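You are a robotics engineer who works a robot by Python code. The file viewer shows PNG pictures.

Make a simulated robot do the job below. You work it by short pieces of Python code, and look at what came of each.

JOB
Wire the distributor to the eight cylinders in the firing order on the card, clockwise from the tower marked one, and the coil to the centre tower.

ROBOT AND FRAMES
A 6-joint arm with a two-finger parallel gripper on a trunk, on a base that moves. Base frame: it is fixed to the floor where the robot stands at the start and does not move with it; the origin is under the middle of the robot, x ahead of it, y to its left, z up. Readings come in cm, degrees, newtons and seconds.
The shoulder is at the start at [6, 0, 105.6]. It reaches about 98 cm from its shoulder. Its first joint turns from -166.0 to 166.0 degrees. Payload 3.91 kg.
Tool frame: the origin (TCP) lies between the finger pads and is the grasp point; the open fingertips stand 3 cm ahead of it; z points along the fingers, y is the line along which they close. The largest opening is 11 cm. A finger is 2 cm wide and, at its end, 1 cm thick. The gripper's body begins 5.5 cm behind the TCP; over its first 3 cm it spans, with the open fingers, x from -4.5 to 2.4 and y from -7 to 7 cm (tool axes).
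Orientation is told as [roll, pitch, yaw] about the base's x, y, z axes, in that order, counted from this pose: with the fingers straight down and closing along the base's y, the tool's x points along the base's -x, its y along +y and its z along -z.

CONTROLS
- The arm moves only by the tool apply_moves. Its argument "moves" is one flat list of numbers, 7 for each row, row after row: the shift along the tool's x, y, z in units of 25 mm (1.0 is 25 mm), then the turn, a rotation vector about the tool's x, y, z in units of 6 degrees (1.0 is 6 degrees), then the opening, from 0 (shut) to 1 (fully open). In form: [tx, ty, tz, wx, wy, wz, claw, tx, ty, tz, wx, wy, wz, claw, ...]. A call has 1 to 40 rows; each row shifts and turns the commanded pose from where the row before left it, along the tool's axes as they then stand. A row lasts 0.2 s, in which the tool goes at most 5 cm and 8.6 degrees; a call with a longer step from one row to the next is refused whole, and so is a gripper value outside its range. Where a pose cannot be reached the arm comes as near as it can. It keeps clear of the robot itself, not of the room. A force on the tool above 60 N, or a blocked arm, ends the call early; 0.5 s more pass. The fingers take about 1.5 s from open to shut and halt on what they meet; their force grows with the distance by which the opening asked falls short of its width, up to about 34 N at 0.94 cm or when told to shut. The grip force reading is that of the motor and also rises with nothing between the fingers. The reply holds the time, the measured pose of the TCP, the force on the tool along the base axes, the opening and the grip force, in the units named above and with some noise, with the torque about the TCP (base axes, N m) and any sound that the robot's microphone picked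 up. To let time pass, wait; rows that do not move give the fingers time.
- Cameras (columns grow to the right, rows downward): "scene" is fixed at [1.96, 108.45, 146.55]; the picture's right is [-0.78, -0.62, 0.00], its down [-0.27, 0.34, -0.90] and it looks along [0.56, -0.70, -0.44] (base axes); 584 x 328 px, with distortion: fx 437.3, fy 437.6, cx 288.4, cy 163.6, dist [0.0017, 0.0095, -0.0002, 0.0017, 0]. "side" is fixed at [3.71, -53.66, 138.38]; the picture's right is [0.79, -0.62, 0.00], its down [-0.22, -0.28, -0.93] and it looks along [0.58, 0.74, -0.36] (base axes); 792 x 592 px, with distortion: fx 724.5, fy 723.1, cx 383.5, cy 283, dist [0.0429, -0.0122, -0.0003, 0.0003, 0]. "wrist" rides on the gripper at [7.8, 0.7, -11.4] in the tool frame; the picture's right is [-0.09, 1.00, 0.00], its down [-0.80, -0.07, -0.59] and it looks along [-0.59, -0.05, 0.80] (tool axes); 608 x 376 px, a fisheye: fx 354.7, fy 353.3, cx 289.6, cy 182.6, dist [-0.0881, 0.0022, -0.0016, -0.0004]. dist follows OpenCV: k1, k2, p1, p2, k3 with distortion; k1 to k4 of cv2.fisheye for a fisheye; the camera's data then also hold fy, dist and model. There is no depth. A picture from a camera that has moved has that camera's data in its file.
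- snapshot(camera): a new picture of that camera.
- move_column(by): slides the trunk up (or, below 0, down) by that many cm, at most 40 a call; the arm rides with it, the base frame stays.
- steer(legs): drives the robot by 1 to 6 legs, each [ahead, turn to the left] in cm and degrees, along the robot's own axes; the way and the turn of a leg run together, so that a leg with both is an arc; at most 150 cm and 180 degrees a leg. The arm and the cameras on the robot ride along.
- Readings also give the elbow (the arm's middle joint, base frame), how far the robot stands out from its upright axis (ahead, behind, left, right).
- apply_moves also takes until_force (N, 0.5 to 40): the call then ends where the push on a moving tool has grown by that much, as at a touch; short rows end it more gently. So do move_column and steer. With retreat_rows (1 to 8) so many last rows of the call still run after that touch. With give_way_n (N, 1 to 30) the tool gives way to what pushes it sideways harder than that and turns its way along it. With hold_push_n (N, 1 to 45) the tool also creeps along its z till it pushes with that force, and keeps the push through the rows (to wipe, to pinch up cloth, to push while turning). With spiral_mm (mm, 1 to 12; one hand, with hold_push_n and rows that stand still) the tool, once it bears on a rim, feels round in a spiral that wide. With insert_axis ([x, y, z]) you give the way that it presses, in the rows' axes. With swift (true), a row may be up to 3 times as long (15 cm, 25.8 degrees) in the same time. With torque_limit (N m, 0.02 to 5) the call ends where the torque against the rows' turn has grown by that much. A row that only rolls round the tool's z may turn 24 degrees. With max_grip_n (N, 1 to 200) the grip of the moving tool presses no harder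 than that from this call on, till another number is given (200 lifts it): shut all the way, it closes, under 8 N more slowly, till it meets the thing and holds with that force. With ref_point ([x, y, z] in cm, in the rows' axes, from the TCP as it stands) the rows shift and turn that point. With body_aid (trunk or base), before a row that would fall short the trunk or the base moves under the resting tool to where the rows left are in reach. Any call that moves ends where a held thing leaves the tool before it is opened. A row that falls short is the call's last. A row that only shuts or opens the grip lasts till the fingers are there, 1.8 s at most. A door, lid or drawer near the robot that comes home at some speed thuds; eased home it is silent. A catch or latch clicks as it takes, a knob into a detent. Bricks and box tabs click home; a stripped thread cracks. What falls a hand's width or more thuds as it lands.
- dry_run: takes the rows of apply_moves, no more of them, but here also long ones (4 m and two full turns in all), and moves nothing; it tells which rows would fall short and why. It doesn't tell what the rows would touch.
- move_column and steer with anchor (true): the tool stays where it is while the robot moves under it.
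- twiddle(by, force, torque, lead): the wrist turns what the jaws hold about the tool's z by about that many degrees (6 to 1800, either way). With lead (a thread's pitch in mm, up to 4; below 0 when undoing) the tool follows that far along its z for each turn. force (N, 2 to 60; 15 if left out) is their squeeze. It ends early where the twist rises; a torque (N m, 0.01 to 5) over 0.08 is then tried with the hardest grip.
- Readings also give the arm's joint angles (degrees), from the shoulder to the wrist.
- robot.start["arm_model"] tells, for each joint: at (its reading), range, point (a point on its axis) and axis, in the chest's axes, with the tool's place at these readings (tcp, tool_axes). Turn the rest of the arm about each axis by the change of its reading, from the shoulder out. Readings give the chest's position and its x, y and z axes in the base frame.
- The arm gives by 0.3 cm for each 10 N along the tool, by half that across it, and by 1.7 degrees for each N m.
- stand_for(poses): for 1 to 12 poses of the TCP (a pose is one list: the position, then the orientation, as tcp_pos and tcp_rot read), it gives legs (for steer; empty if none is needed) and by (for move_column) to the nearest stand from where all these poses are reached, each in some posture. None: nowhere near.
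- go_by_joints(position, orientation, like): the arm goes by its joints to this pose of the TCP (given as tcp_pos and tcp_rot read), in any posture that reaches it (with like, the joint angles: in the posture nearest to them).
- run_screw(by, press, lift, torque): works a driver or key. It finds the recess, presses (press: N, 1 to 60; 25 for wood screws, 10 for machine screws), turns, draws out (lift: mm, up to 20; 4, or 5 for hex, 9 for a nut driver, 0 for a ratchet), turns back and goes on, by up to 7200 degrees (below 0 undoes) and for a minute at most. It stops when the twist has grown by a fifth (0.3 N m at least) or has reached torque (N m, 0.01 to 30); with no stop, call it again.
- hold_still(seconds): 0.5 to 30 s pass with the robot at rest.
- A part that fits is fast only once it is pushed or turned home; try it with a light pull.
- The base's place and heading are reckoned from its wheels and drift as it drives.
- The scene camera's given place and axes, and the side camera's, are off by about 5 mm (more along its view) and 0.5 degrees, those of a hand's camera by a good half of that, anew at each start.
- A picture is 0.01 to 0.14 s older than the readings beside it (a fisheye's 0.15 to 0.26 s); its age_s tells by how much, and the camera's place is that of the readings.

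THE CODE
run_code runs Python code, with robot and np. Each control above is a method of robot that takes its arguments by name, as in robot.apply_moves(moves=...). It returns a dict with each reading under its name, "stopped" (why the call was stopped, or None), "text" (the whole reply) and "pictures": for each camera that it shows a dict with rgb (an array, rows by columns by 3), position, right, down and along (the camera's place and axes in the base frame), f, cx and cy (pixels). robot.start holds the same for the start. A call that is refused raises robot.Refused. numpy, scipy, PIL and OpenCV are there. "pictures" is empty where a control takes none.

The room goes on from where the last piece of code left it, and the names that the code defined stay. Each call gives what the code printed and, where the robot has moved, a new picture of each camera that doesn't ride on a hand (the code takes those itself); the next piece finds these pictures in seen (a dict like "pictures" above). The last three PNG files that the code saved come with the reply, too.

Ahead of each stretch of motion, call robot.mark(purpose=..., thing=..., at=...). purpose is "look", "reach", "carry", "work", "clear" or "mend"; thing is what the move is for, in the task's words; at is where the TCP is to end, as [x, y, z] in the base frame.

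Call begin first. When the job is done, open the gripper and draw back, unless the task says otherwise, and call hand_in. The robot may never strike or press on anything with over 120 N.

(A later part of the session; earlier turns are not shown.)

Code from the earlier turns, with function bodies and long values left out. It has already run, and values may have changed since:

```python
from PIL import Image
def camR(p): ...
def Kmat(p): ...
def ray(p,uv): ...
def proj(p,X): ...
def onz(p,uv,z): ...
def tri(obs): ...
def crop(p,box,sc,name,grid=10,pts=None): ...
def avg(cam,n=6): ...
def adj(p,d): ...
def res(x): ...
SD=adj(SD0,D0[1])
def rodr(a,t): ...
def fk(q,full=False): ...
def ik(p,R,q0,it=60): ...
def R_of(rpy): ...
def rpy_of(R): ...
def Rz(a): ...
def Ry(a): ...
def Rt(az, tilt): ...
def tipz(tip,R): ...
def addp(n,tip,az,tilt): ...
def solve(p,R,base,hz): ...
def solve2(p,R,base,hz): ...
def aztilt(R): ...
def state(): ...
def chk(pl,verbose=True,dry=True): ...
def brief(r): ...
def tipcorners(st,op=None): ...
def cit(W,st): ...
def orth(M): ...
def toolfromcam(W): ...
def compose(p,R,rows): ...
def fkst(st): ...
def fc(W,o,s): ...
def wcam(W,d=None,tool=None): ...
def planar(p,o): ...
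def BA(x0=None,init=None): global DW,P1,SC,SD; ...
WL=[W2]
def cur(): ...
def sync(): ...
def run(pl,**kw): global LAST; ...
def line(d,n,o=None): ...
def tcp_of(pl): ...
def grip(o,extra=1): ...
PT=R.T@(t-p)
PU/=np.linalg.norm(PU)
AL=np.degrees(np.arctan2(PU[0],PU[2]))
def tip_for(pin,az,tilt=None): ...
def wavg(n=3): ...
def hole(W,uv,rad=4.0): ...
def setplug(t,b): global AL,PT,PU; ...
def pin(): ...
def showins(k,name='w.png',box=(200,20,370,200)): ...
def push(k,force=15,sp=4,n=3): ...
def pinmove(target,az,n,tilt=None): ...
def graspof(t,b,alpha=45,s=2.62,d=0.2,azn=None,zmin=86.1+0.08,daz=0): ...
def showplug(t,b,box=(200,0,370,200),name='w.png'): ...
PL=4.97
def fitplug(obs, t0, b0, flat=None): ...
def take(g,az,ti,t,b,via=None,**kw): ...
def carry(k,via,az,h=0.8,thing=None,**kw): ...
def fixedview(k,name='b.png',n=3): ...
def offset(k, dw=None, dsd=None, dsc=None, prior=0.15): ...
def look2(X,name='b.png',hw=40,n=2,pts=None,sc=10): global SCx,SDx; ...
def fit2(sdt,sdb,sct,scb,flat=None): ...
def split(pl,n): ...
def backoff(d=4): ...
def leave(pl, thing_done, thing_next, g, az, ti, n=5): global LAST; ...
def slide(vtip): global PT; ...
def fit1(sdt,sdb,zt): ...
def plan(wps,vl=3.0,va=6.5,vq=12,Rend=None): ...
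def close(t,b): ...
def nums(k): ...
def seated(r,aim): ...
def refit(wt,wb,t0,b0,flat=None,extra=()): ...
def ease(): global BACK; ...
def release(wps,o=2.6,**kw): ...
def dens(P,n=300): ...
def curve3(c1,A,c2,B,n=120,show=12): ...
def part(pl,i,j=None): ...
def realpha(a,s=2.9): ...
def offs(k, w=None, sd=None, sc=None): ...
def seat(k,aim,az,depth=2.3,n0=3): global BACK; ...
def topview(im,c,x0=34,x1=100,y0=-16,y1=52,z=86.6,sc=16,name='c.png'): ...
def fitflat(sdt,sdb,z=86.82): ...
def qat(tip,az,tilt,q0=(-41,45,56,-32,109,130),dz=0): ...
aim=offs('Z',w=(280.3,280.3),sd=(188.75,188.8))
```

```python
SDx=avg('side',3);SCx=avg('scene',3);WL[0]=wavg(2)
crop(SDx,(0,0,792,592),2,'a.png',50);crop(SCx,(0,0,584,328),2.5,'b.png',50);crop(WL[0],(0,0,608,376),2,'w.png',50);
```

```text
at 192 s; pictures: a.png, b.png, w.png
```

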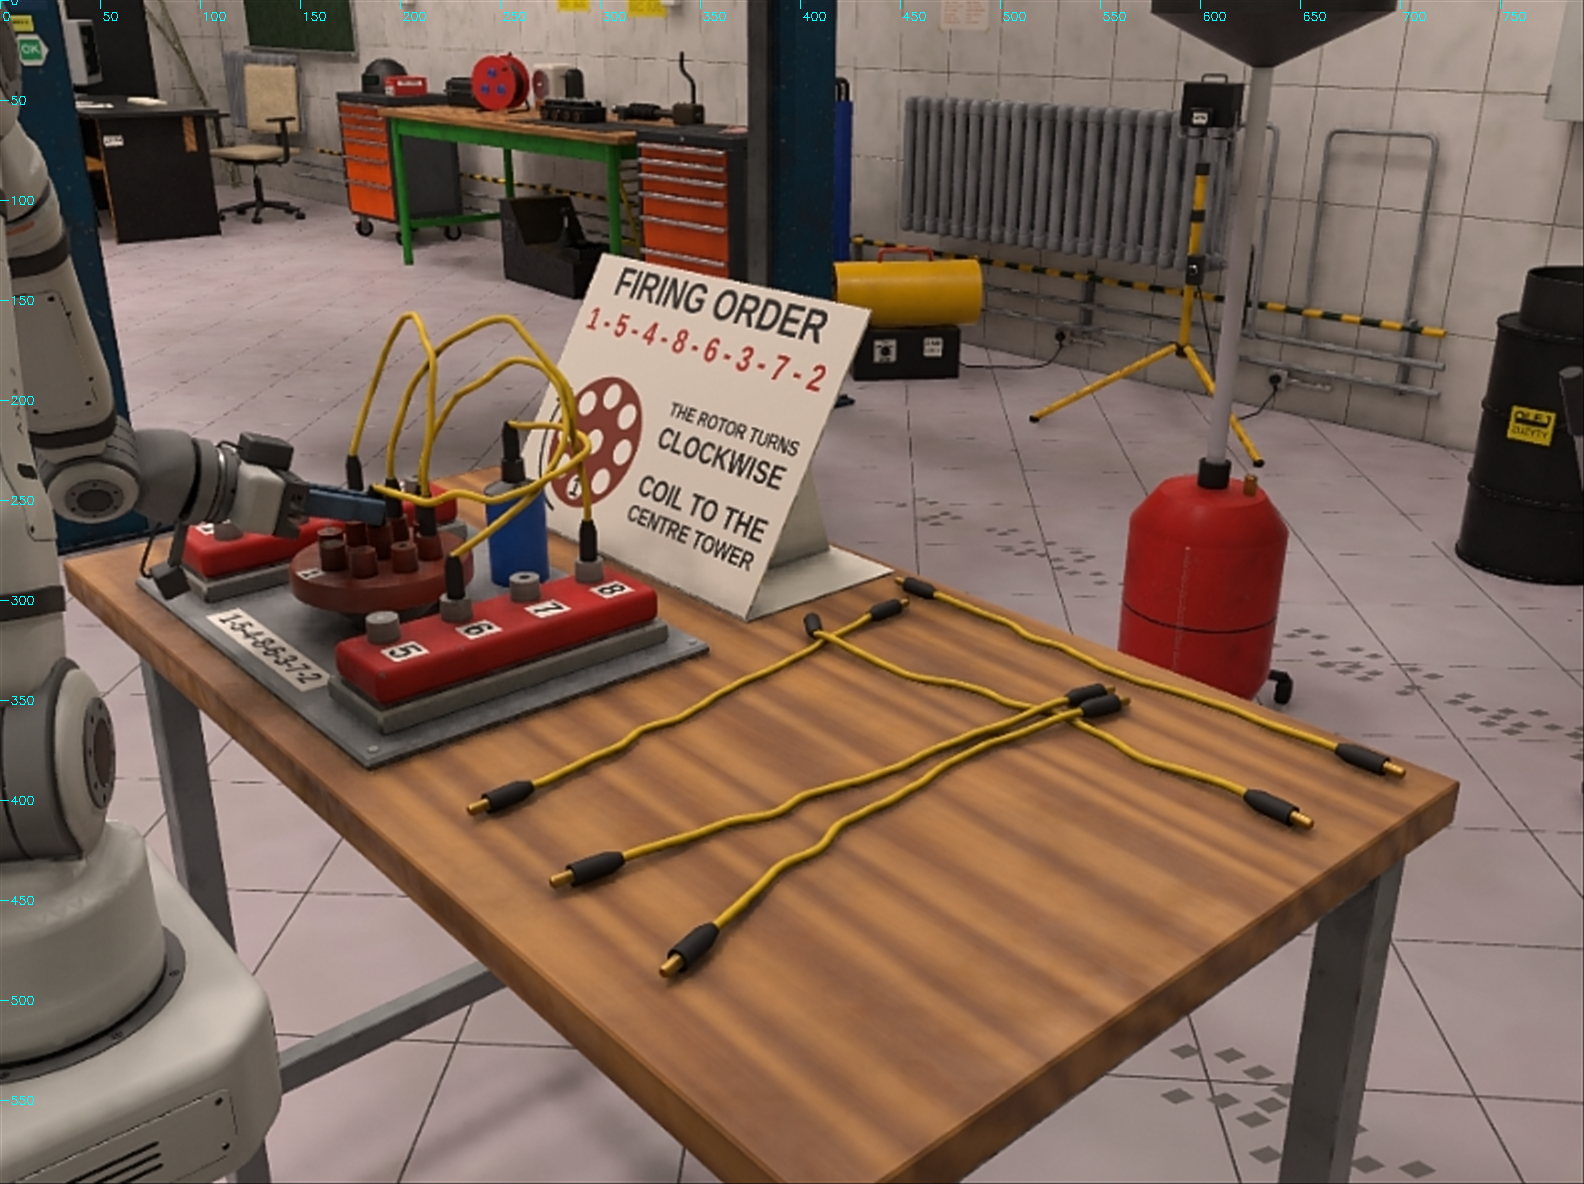

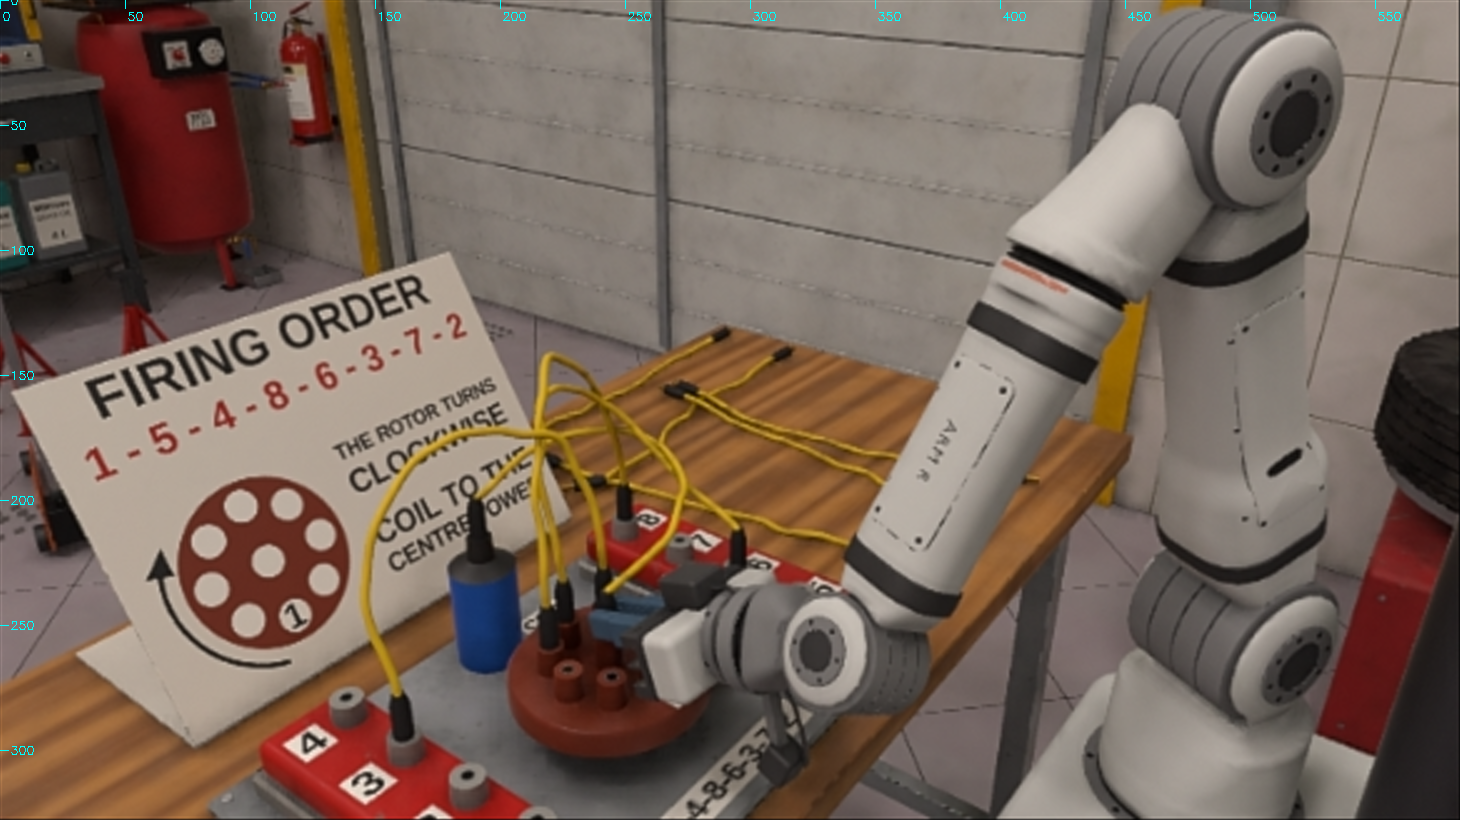

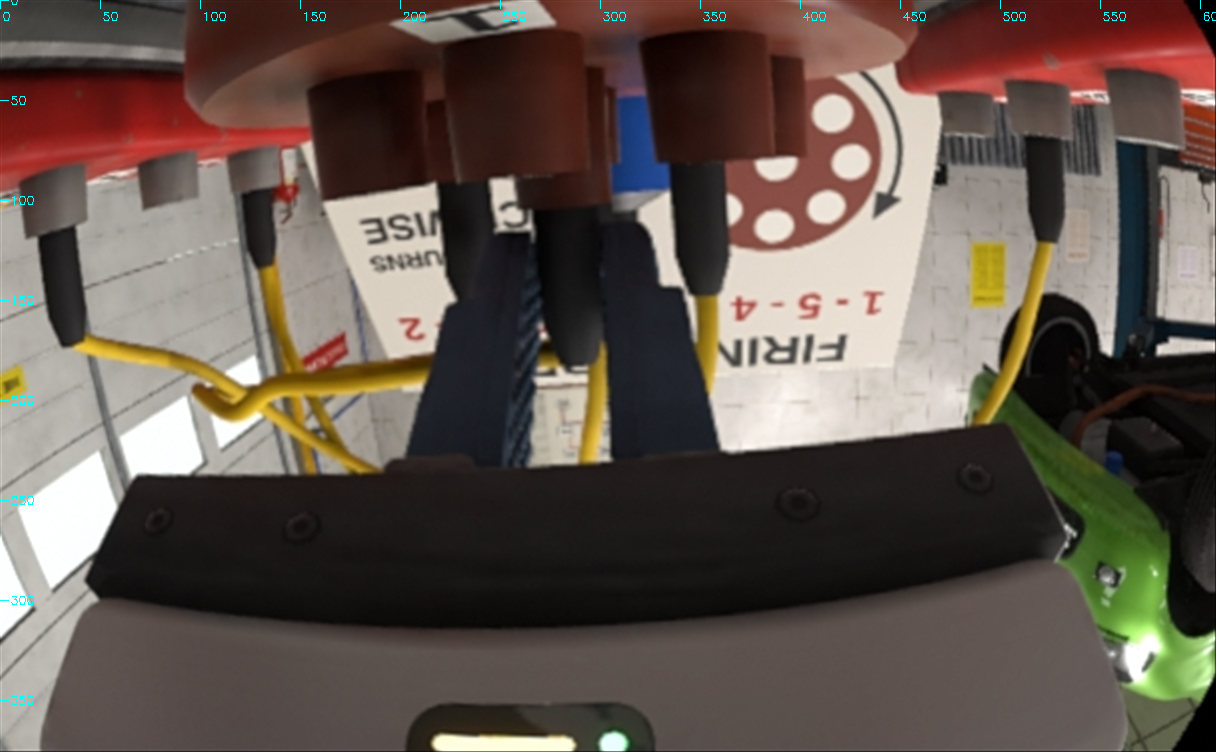

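```python
a=crop(SDx,(225,380,285,420),14,None,5);b=crop(SDx,(395,285,470,335),11.2,None,5)
Image.fromarray(np.hstack([a,b])).save('a.png')
topview(SDx,SD,name='c.png')
crop(SDx,(150,140,320,320),7,'b.png',10);
for az in (100,110,120,130,140):
    print(az,[qat(P1['4']+[0,0,2.5],az,-al,q0=(-60,50,60,-32,100,100))[0].tolist() for al in (44,55,62)])
```

```text
100 [[-53.0, 70.0, 16.0, -36.0, 115.0, 122.0], [-54.0, 70.0, 22.0, -45.0, 115.0, 122.0], [-55.0, 72.0, 22.0, -51.0, 115.0, 120.0]]
110 [[-54.0, 59.0, 39.0, -36.0, 107.0, 122.0], [-56.0, 65.0, 32.0, -46.0, 115.0, 119.0], [-57.0, 70.0, 26.0, -53.0, 115.0, 116.0]]
120 [[-55.0, 53.0, 51.0, -39.0, 98.0, 119.0], [-57.0, 57.0, 48.0, -48.0, 103.0, 119.0], [-58.0, 59.0, 47.0, -53.0, 107.0, 119.0]]
130 [[-56.0, 47.0, 61.0, -41.0, 88.0, 115.0], [-58.0, 51.0, 60.0, -50.0, 93.0, 118.0], [-60.0, 53.0, 60.0, -56.0, 96.0, 120.0]]
140 [[-57.0, 43.0, 70.0, -44.0, 79.0, 111.0], [-59.0, 45.0, 71.0, -54.0, 83.0, 117.0], [-60.0, 47.0, 71.0, -60.0, 86.0, 120.0]]
at 192 s; pictures: a.png, c.png, b.png
```

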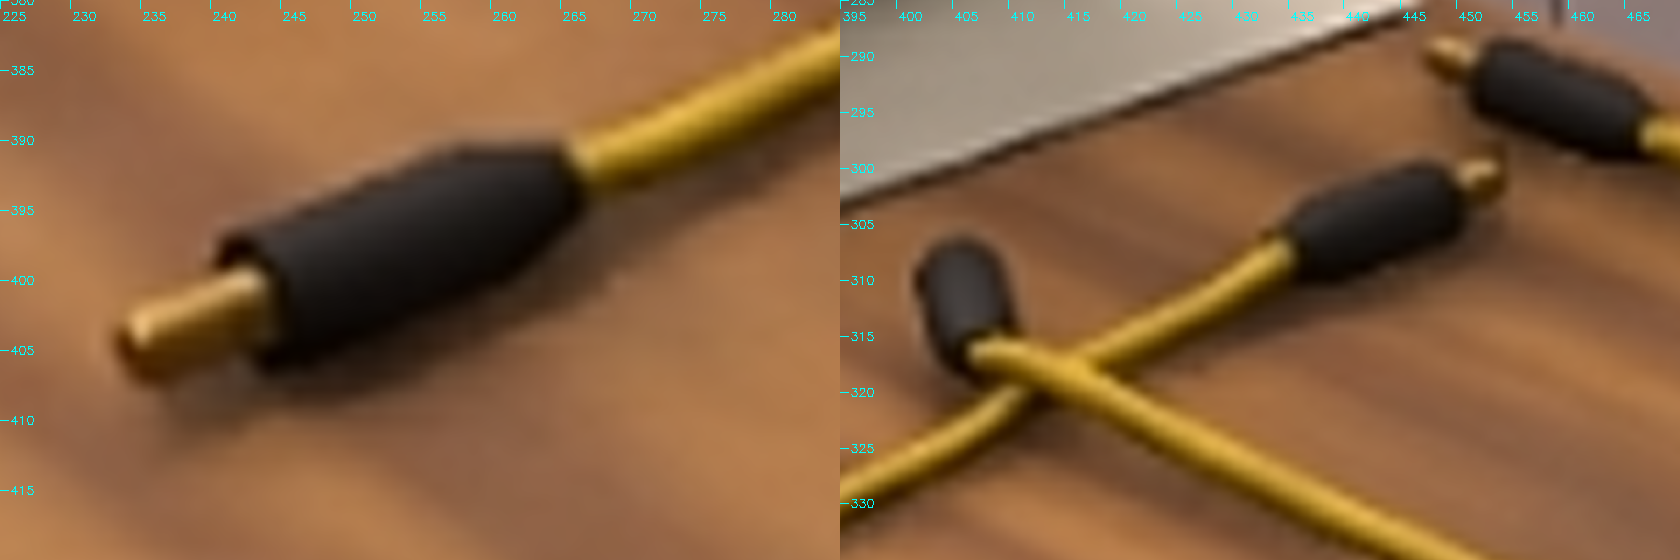

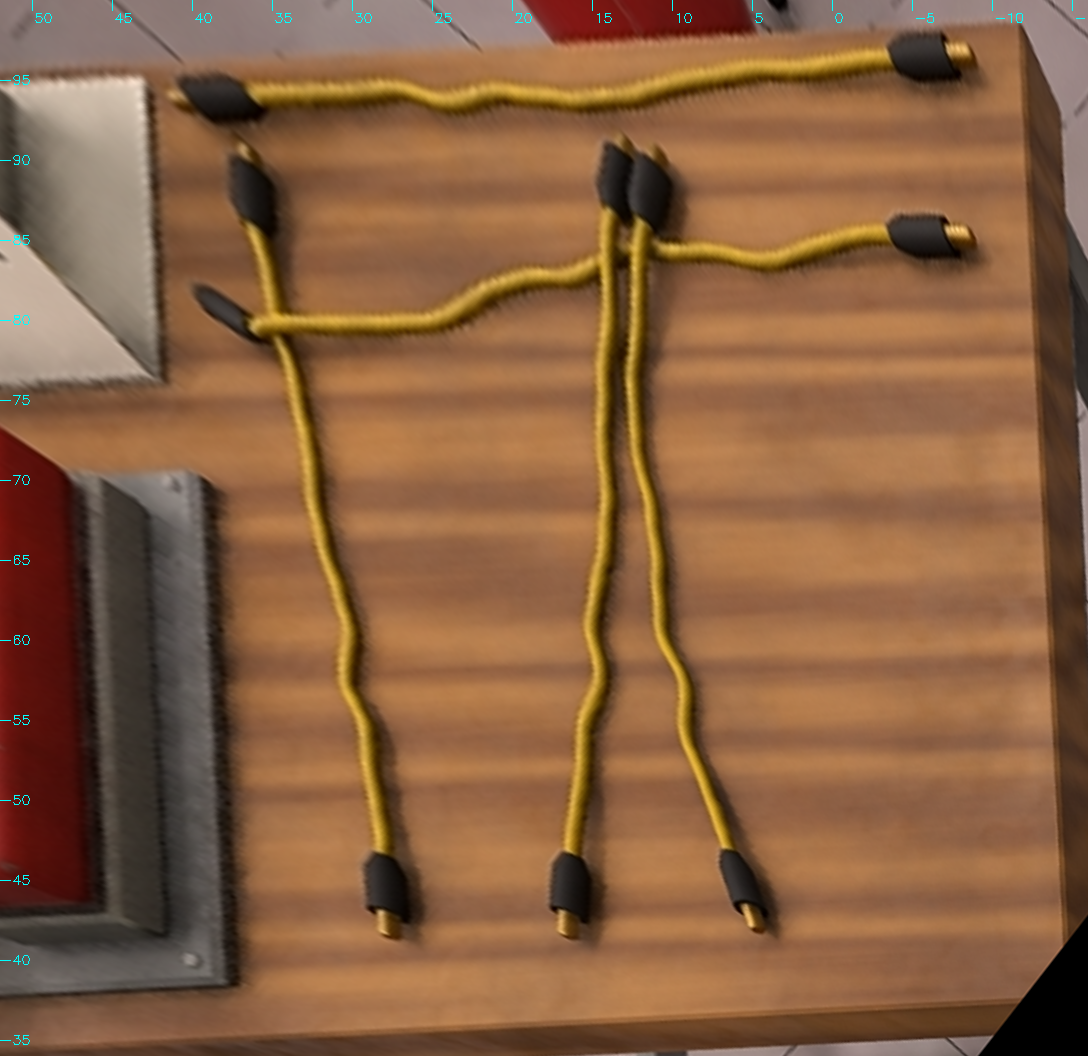

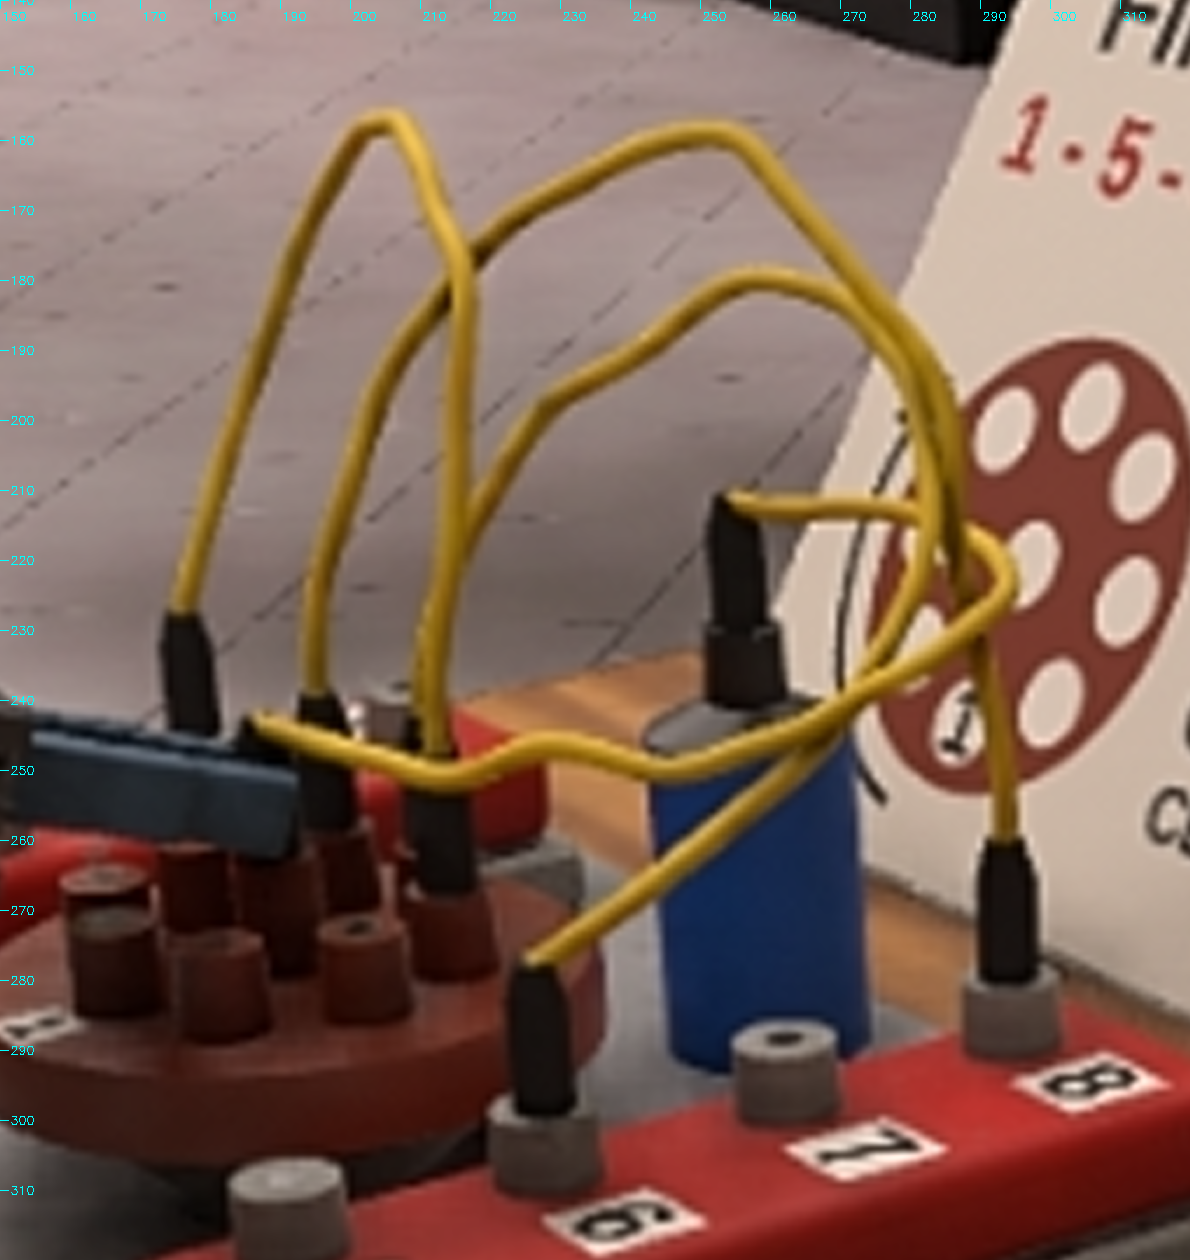

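```python
t,b=fitflat((234.4,405.4),(266.4,392.7))
g,az,ti=graspof(t,b,46,azn=180)
print(qat(g,az,ti,q0=(-10,20,130,0,80,90)))
pl=release([backoff(4),((45,59,105),182,-46,3.0),((44,46,107),184,-2),((45,33,99),az,ti-8),(g+[1.5,0.2,3.5],az,ti)],o=2.3)
print(robot.dry_run(moves=pl['rows'][:40].ravel().tolist())['text'],len(pl['rows']))
```

```text
tip [41.38 27.4  86.74] back [46.35 27.47 86.89] res [ 0.1 -0.2 -0.1  0.1  0.   0.  -0.2]
grasp [44.   27.44 86.85] az 180.8 tilt 42.3 pitch 1.7 depth -0.03
(array([  9.,  25., 119.,  -5.,  79.,  -5.]), np.float64(0.0))
rows 25 qmin [ -70.  -18.  114. -101.   48.   -5.] qmax [  8.  23. 141.   2.  91. 150.] maxstep [ 6.  6.  2. 10.  6. 12.] end [  8.  23. 115.  -5.  85.  -5.] ikerr 0.000
every row is in reach 27
at 192 s; pictures: scene, side
```

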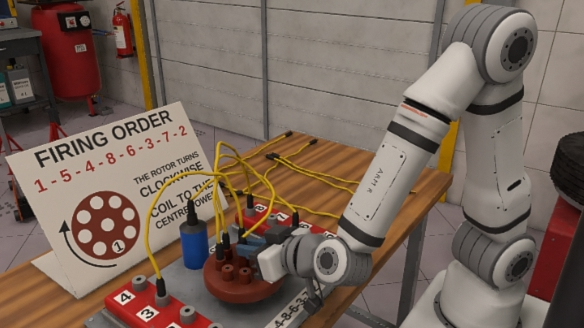

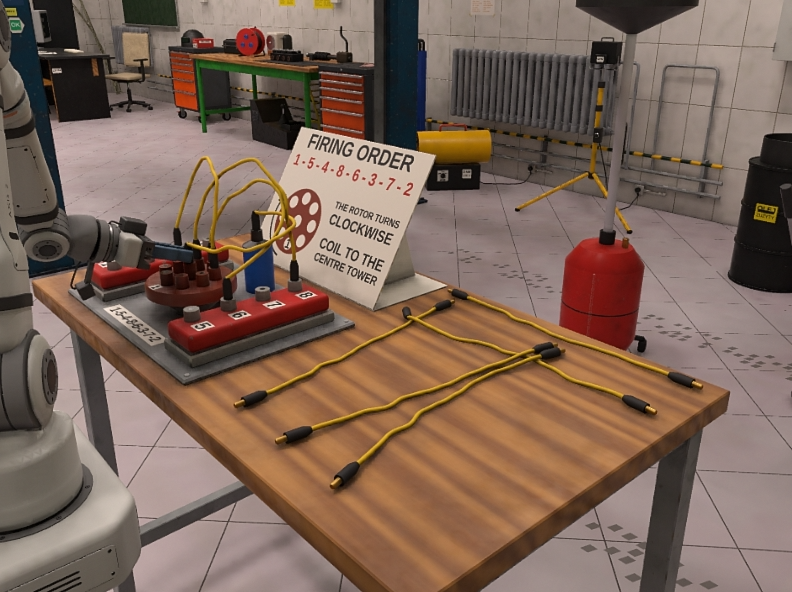

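```python
r=leave(pl,'coil lead, plug in the centre tower','lead for cylinder 4, distributor end',g,az,ti)
WL[0]=wavg(2);showplug(t,b);look2(P1['Z']+[3,-3,3],hw=50,sc=8)
```

```text
t 199.5 tip [45.55 27.52 90.22] az 180.8 tilt 42.5 F [0.1, 0.4, 0.8] open 3.03 grip 0.1 q [8.1, 23.1, 0.0, 114.7, -5.0, 84.5, -5.1] stopped None
  >> ["joints allow a turn about the tool's z of: [170.0, -160.0]"]
  err [ 0.06 -0.12 -0.14] [0.12 0.12 0.04]
proj [[283.7, 77.3], [289.1, 161.7]]
box origin 161.0 206.0 scale 8 second panel at 800
box origin 192.0 186.0 scale 8 second panel at 800
at 200 s; pictures: scene, side, w.png, b.png
```

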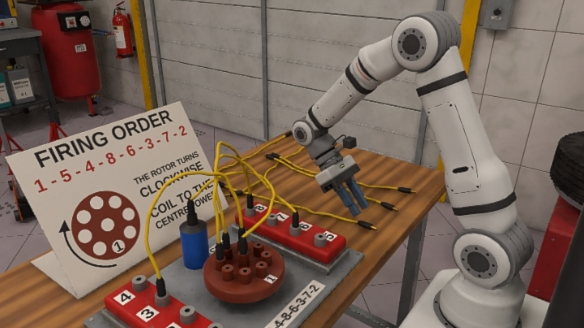

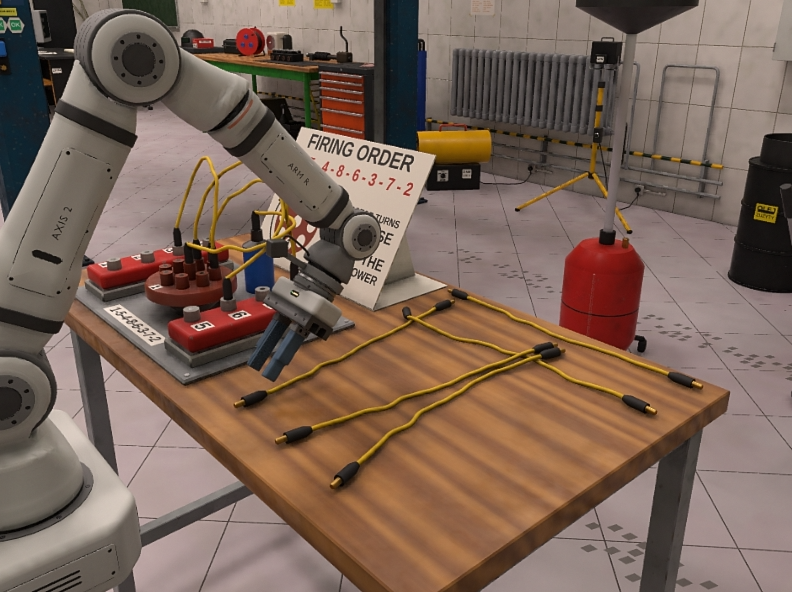

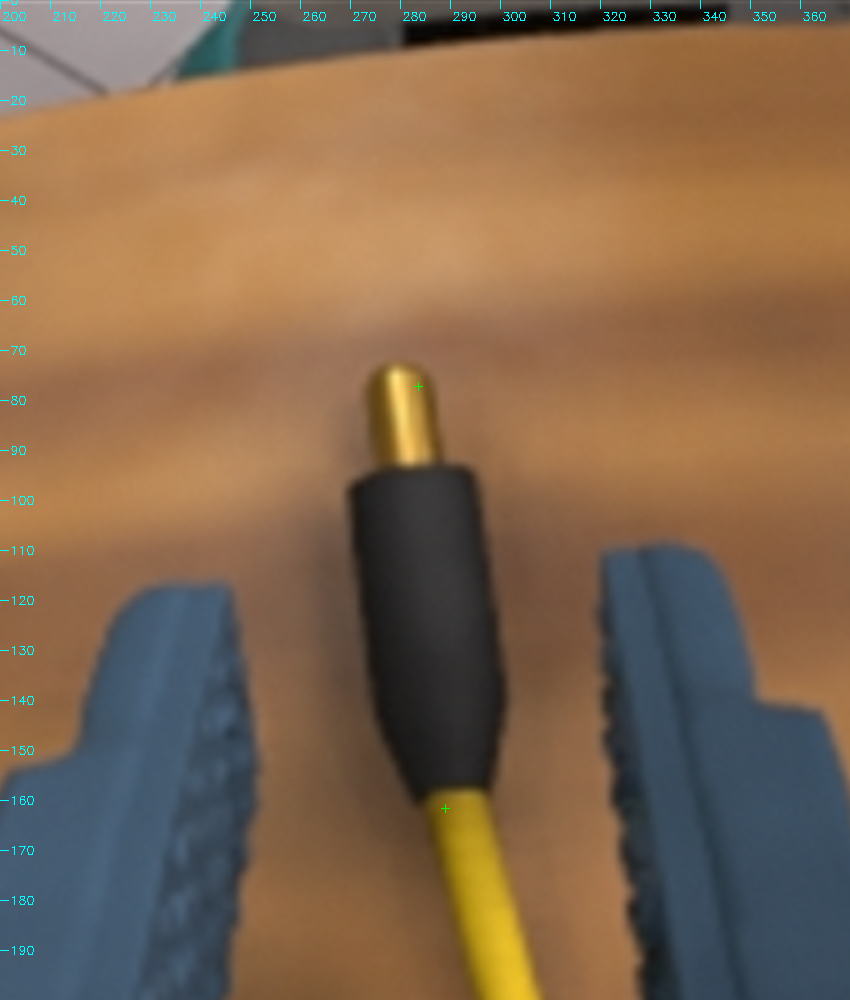

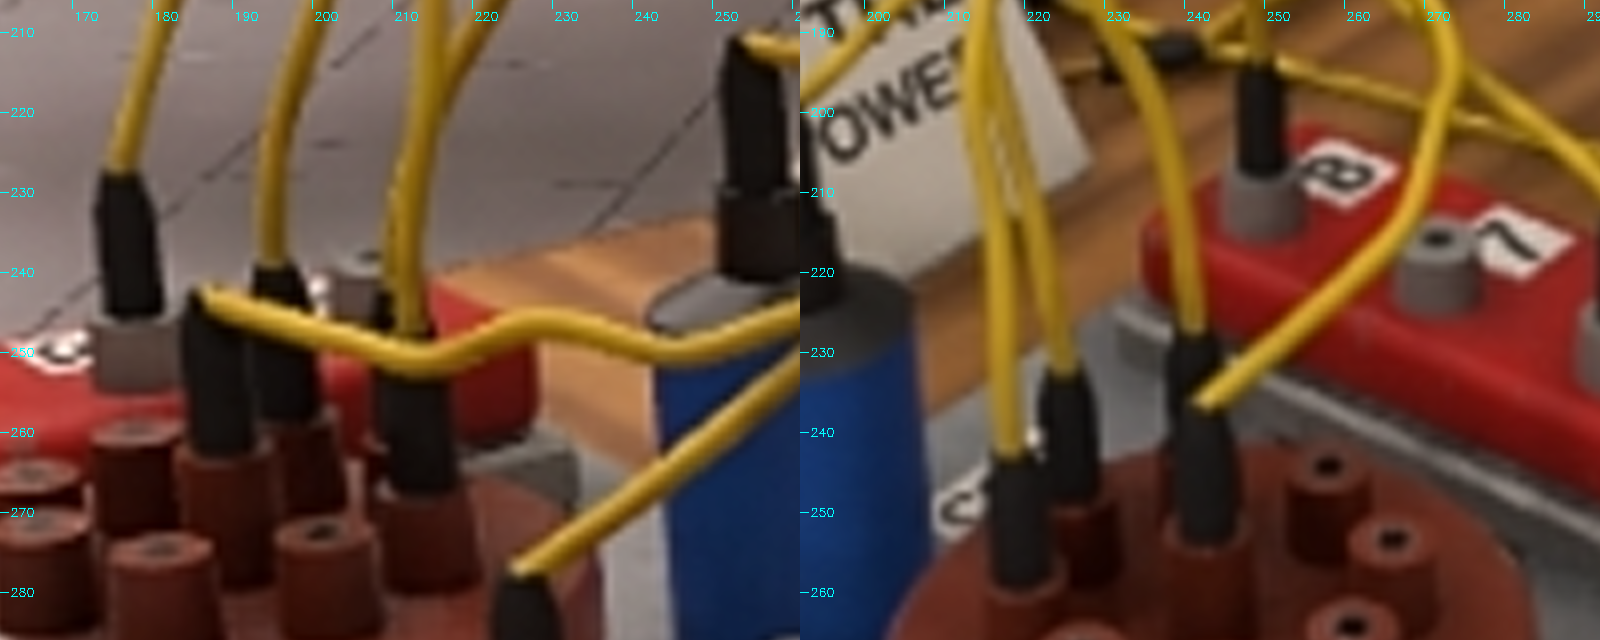

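```python
t,b=refit((279.7,73.4),(291.5,158.6),t,b,flat=0.1)
g,az,ti=graspof(t,b,46,azn=180)
print(take(g,az,ti,t,b,until_force=4))
ok=close(t,b);print(ok)
WL[0]=wavg(2);p,R=cur();showplug(p+R@PT,p+R@(PT-PL*PU))
```

```text
tip [41.22 27.2  86.92] back [46.17 27.6  86.86] off [ 0.11 -0.08  0.  ] res [ 0.2  0.7 -0.2 -0.6  0.8 -0.4 -0.9  0.4  0.   0.5 -0.3  0.   0.7  0.8]
grasp [43.83 27.41 86.88] az 184.6 tilt 44.8 pitch -0.8 depth 0.00
t 201.4 tip [43.89 27.5  86.82] az 184.5 tilt 44.6 F [0.1, -0.2, -0.3] open 3.03 grip 0.0 q [7.0, 26.0, 0.0, 118.2, -7.2, 80.1, -5.9] stopped None
  >> ["joints allow a turn about the tool's z of: [170.0, -160.0]"]
  err [ 0.05  0.09 -0.06] [-0.04 -0.17 -0.08]
(array([ 1.99, -0.09,  4.81]), array([-1.6 , -0.08,  1.37]))
t 202.2 tip [43.9  27.48 86.81] az 184.5 tilt 44.6 F [-0.8, -1.0, 0.0] open 1.36 grip 34.1 q [7.0, 26.0, 0.0, 118.2, -7.2, 80.1, -5.9] stopped None
  >> ['mean force: [0.08, 0.07, 0.58]', "joints allow a turn about the tool's z of: [170.0, -160.0]"]
alpha 46.16703617744678
[2.   0.02 4.81] [-1.58  0.02  1.37]
True
proj [[281.6, 76.8], [288.3, 182.3]]
at 202 s; pictures: scene, side, w.png
```

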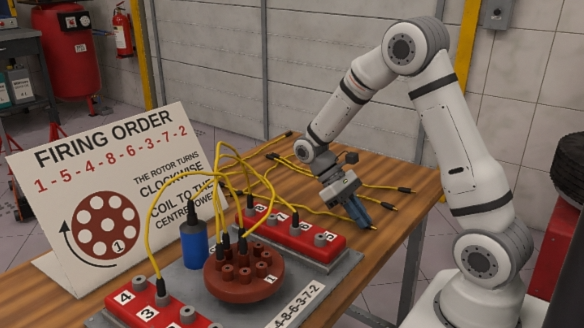

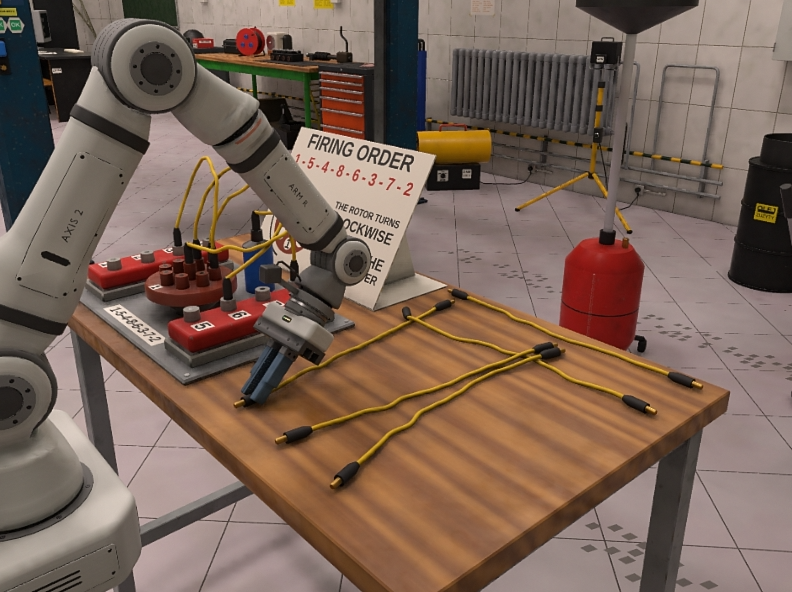

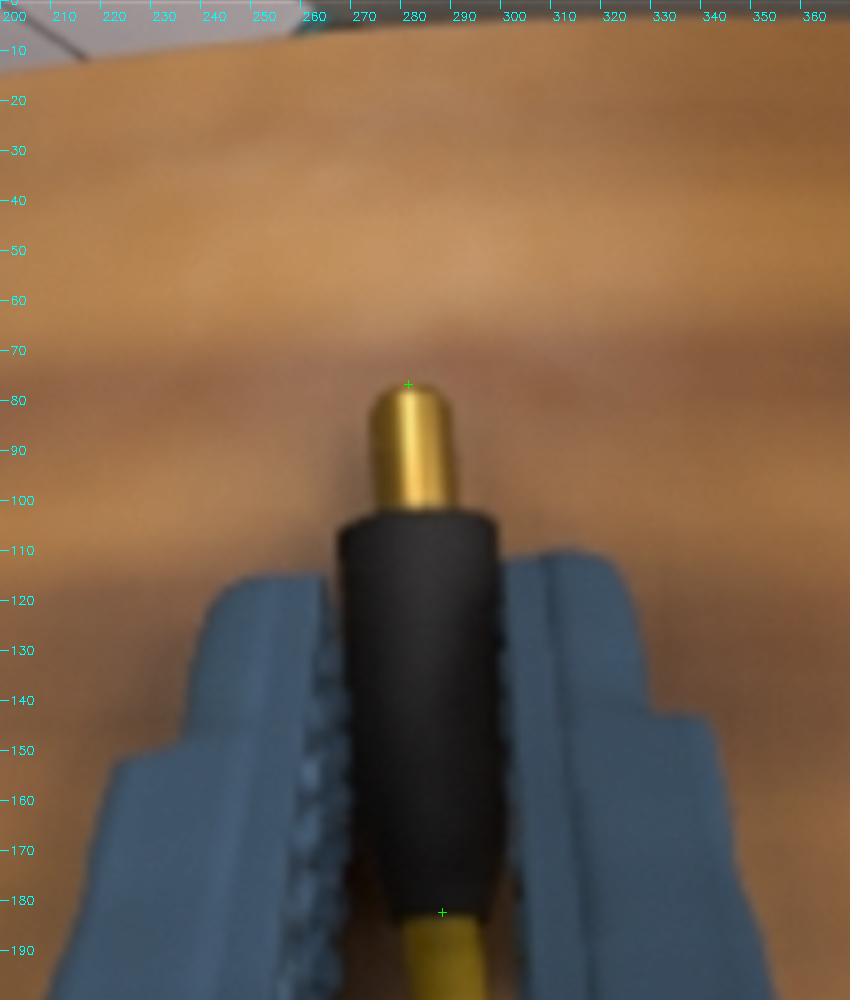

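```python
pl=carry('C',[((42.5,25,98),184,30),((41,22.5,115),184,-2),((42,42,115),180,-28),((46.5,62.5,105),174,-AL),(tip_for(P1['C']+[-0.6,0,3.5],174),174,-AL)],174,thing='lead for cylinder 4, to the third tower')
```

```text
rows 31 qmin [-63. -34. 111. -63.  48. -28.] qmax [ 25.  26. 128.   4.  89. 111.] maxstep [10.  5.  3.  7.  4. 12.] end [-60.   9. 122. -63.  48. 111.] ikerr 0.000
would fall short: row 11, 12, 13, 14, 15, 16, 17, 18, 19, 20, 21, 22, 23, 24, 25, 26, 27, 28, 29, 30, 31 (row 11: the arm would meet the robot's body; short by 0.9 cm and 2.0 degrees; another posture of the arm reaches the last pose; with body_aid the robot looks for a place from which the rows are in reach)
at 202 s; pictures: scene, side
```

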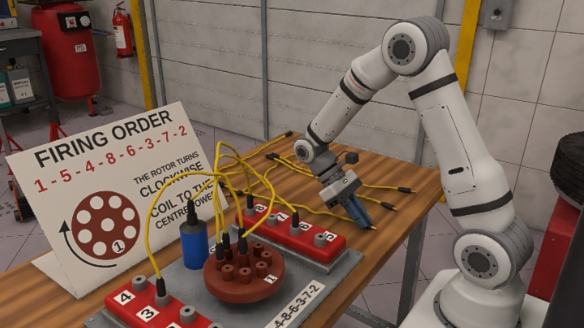

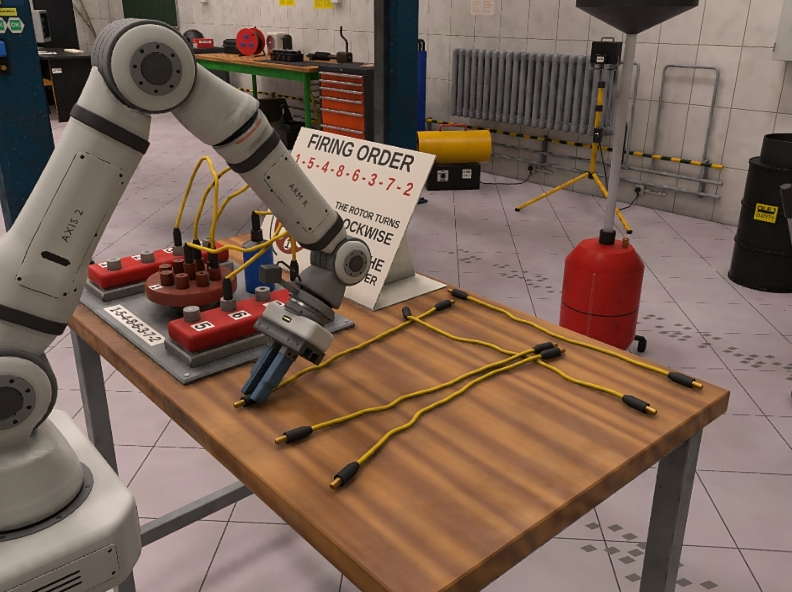

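```python
for via in ([((42.5,25,98),184,32),((41,22,114),184,16),((42,43,113),180,0),((46,61,105),175,-36)],
            [((43,25,98),184,30),((43,22,114),184,10),((43,44,112),180,-6),((46.5,61,105),175,-38)]):
    pl=carry('C',via+[(tip_for(P1['C']+[-0.6,-0.3,3.2],174),174,-AL)],174,thing='lead for cylinder 4, to the third tower')
```

```text
rows 30 qmin [-61. -18. 106. -63.  48. -23.] qmax [ 20.  26. 123.   1.  98. 111.] maxstep [ 7.  5.  3.  8.  6. 11.] end [-60.   9. 122. -63.  48. 111.] ikerr 0.000
every row is in reach
rows 29 qmin [-61. -19. 107. -63.  48. -22.] qmax [ 20.  26. 124.   0.  94. 111.] maxstep [ 7.  5.  3.  9.  5. 12.] end [-60.   9. 122. -63.  48. 111.] ikerr 0.000
every row is in reach
at 202 s; pictures: scene, side
```

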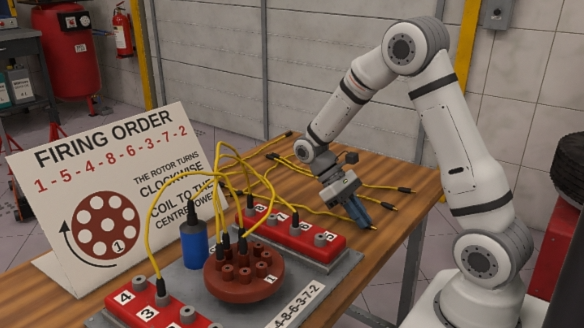

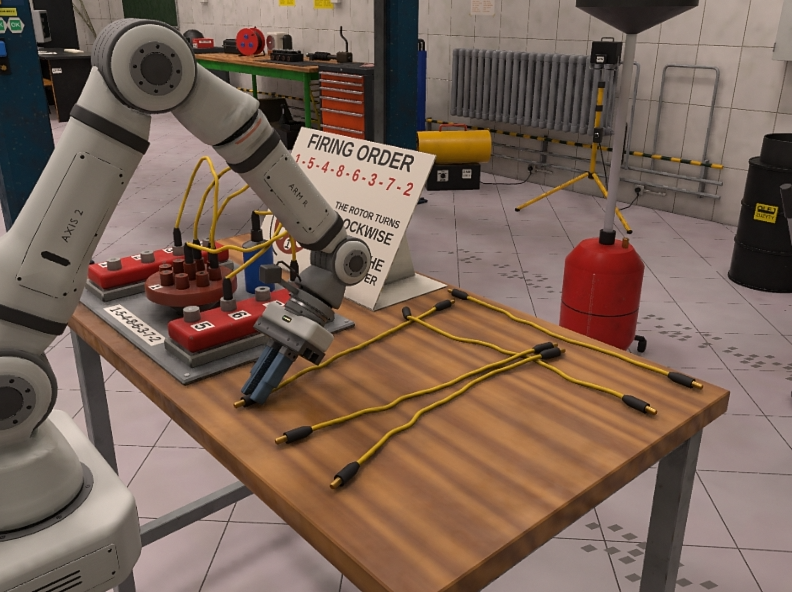

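```python
via=[((42.5,25,98),184,32),((41,22,115),184,16),((41.5,44,112),180,2),((45,61.5,104.5),175,-34)]
pl=carry('C',via+[(tip_for(P1['C']+[-0.8,-0.2,3.0],174),174,-AL)],174,thing='lead for cylinder 4, to the third tower')
assert 'every row' in robot.dry_run(moves=pl['rows'].ravel().tolist())['text']
run(pl);WL[0]=wavg(2);showins('C');fixedview('C');nums('C')
```

```text
rows 30 qmin [-61. -17. 105. -63.  48. -22.] qmax [ 20.  26. 123.   1. 100. 111.] maxstep [ 7.  5.  3.  9.  6. 11.] end [-60.   9. 122. -63.  48. 111.] ikerr 0.000
every row is in reach
t 208.9 tip [51.34 66.97 98.41] az 174.2 tilt -45.8 F [-1.1, -0.8, -0.6] open 1.36 grip 34.1 q [-59.6, 8.8, 0.0, 121.9, -62.2, 48.2, 110.3] stopped None
  >> ["joints allow a turn about the tool's z of: [60.0, -280.0]"]
  err [0.2  0.22 0.11] [-0.18  0.4   0.22]
pin-socket [0.17 0.21 0.9 ]
[[178.0, 254.65], [178.1, 259.85]]
[[225.51, 263.76], [227.3, 267.49]]
wrist pin, hole [[281.9, 76.7], [275.8, 59.3]]
at 211 s; pictures: scene, side, w.png, b.png
```

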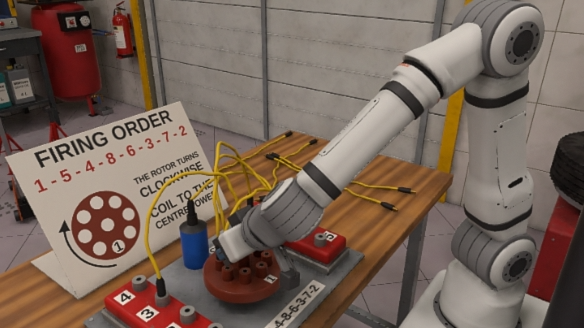

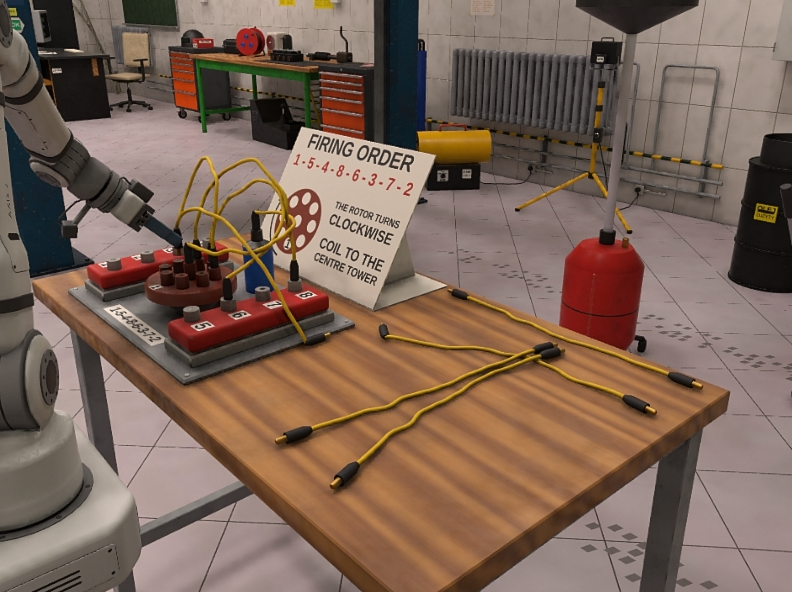

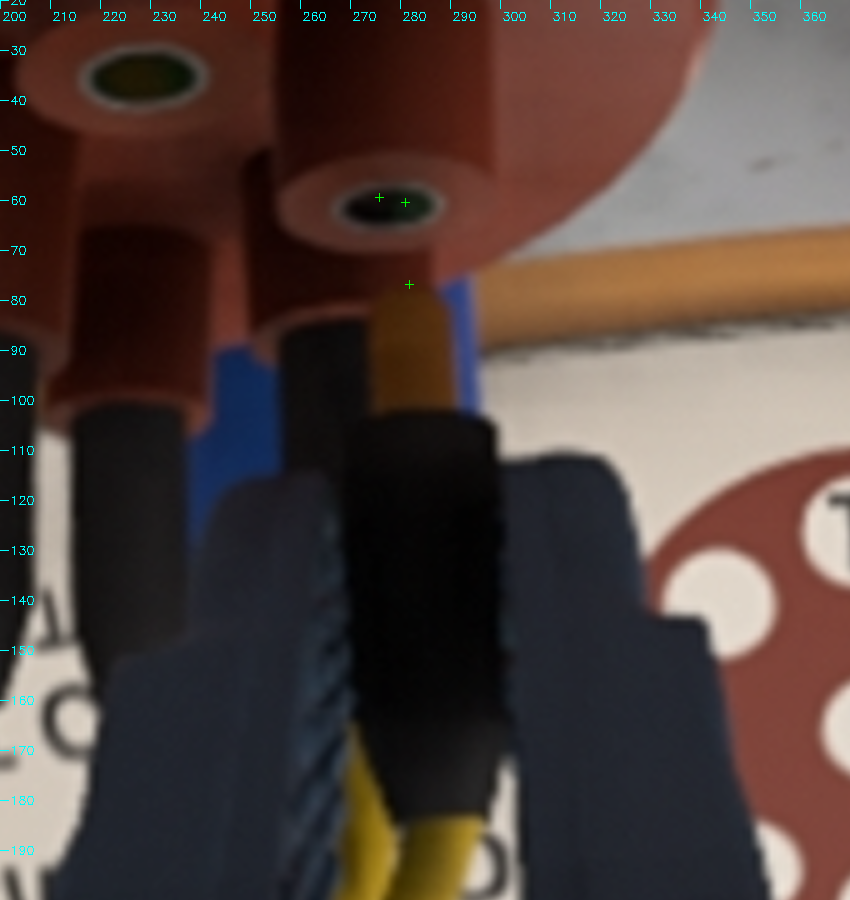

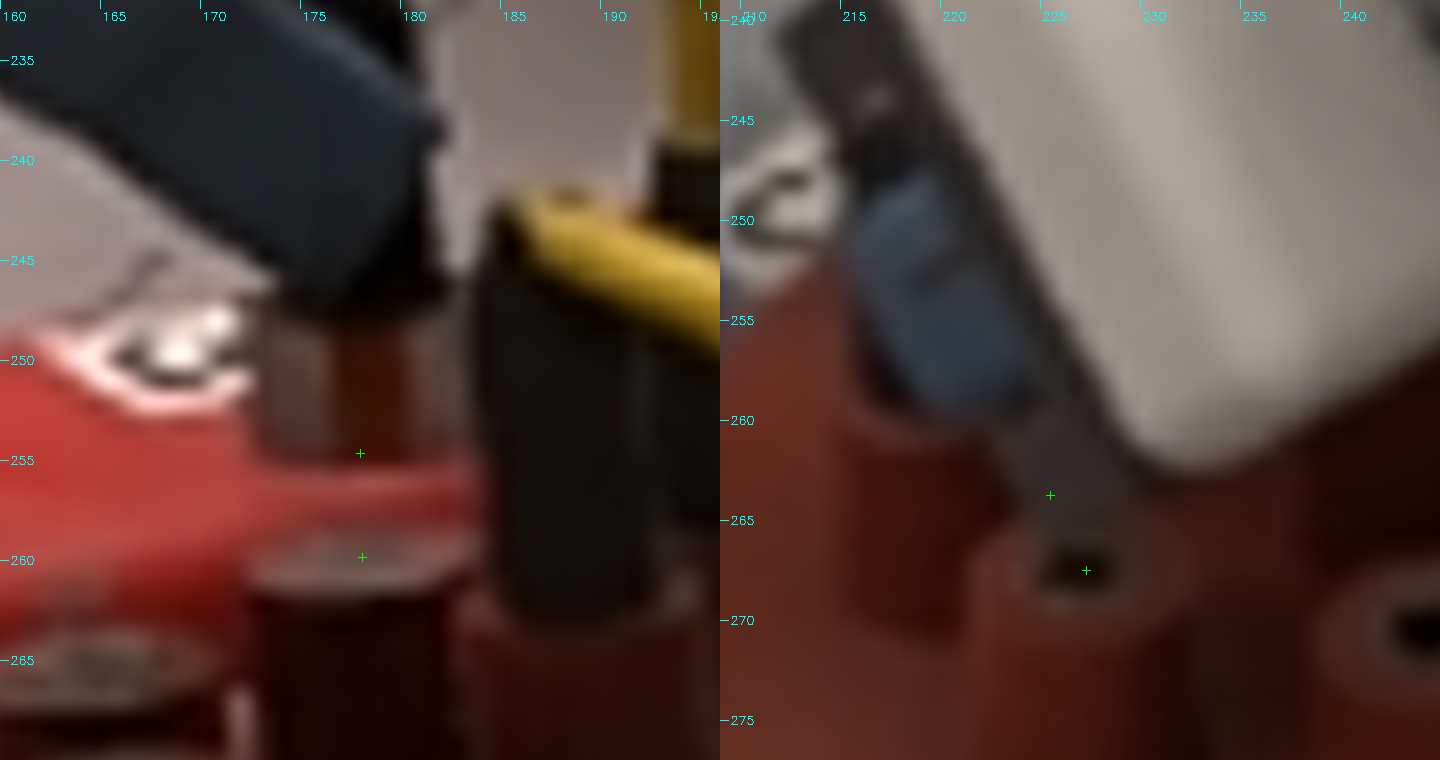

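```python
aim=offs('C',w=(282.0,277.6),sd=(178.4,177.9))
r=seat('C',aim,174,n0=2);print(seated(r,aim))
look2((58,38,88),hw=45,sc=9);crop(SDx,(150,140,360,370),5,'a.png',10);
```

```text
d [np.float64(-1.6519909332449743), np.float64(0.6005923374003146), None]
delta [ 0.07 -0.09] true offset [0.24 0.12]
t 211.4 tip [51.07 66.68 97.74] az 174.3 tilt -46.1 F [-0.7, 0.5, -0.3] open 1.36 grip 33.9 q [-60.0, 9.0, 0.0, 123.1, -63.8, 47.8, 112.7] stopped None
  >> ["joints allow a turn about the tool's z of: [60.0, -280.0]"]
  err [-0.01 -0.17 -0.02] [0.14 0.02 0.27]
  off [-0.01 -0.14  0.23]
t 213.4 tip [50.96 66.66 96.  ] az 173.5 tilt -47.2 F [0.9, -4.9, 22.5] open 1.36 grip 34.0 q [-60.6, 11.3, 0.0, 123.9, -67.1, 47.8, 117.9] stopped None
  >> ["joints allow a turn about the tool's z of: [50.0, -290.0]", 'heard: snap']
  err [-0.16 -0.15  0.75] [-0.02 -1.01 -0.46]
pin-socket [-0.08 -0.17 -1.51]
True
box origin 252.0 302.0 scale 9 second panel at 810
box origin 250.0 183.0 scale 9 second panel at 810
at 213 s; pictures: scene, side, b.png, a.png
```

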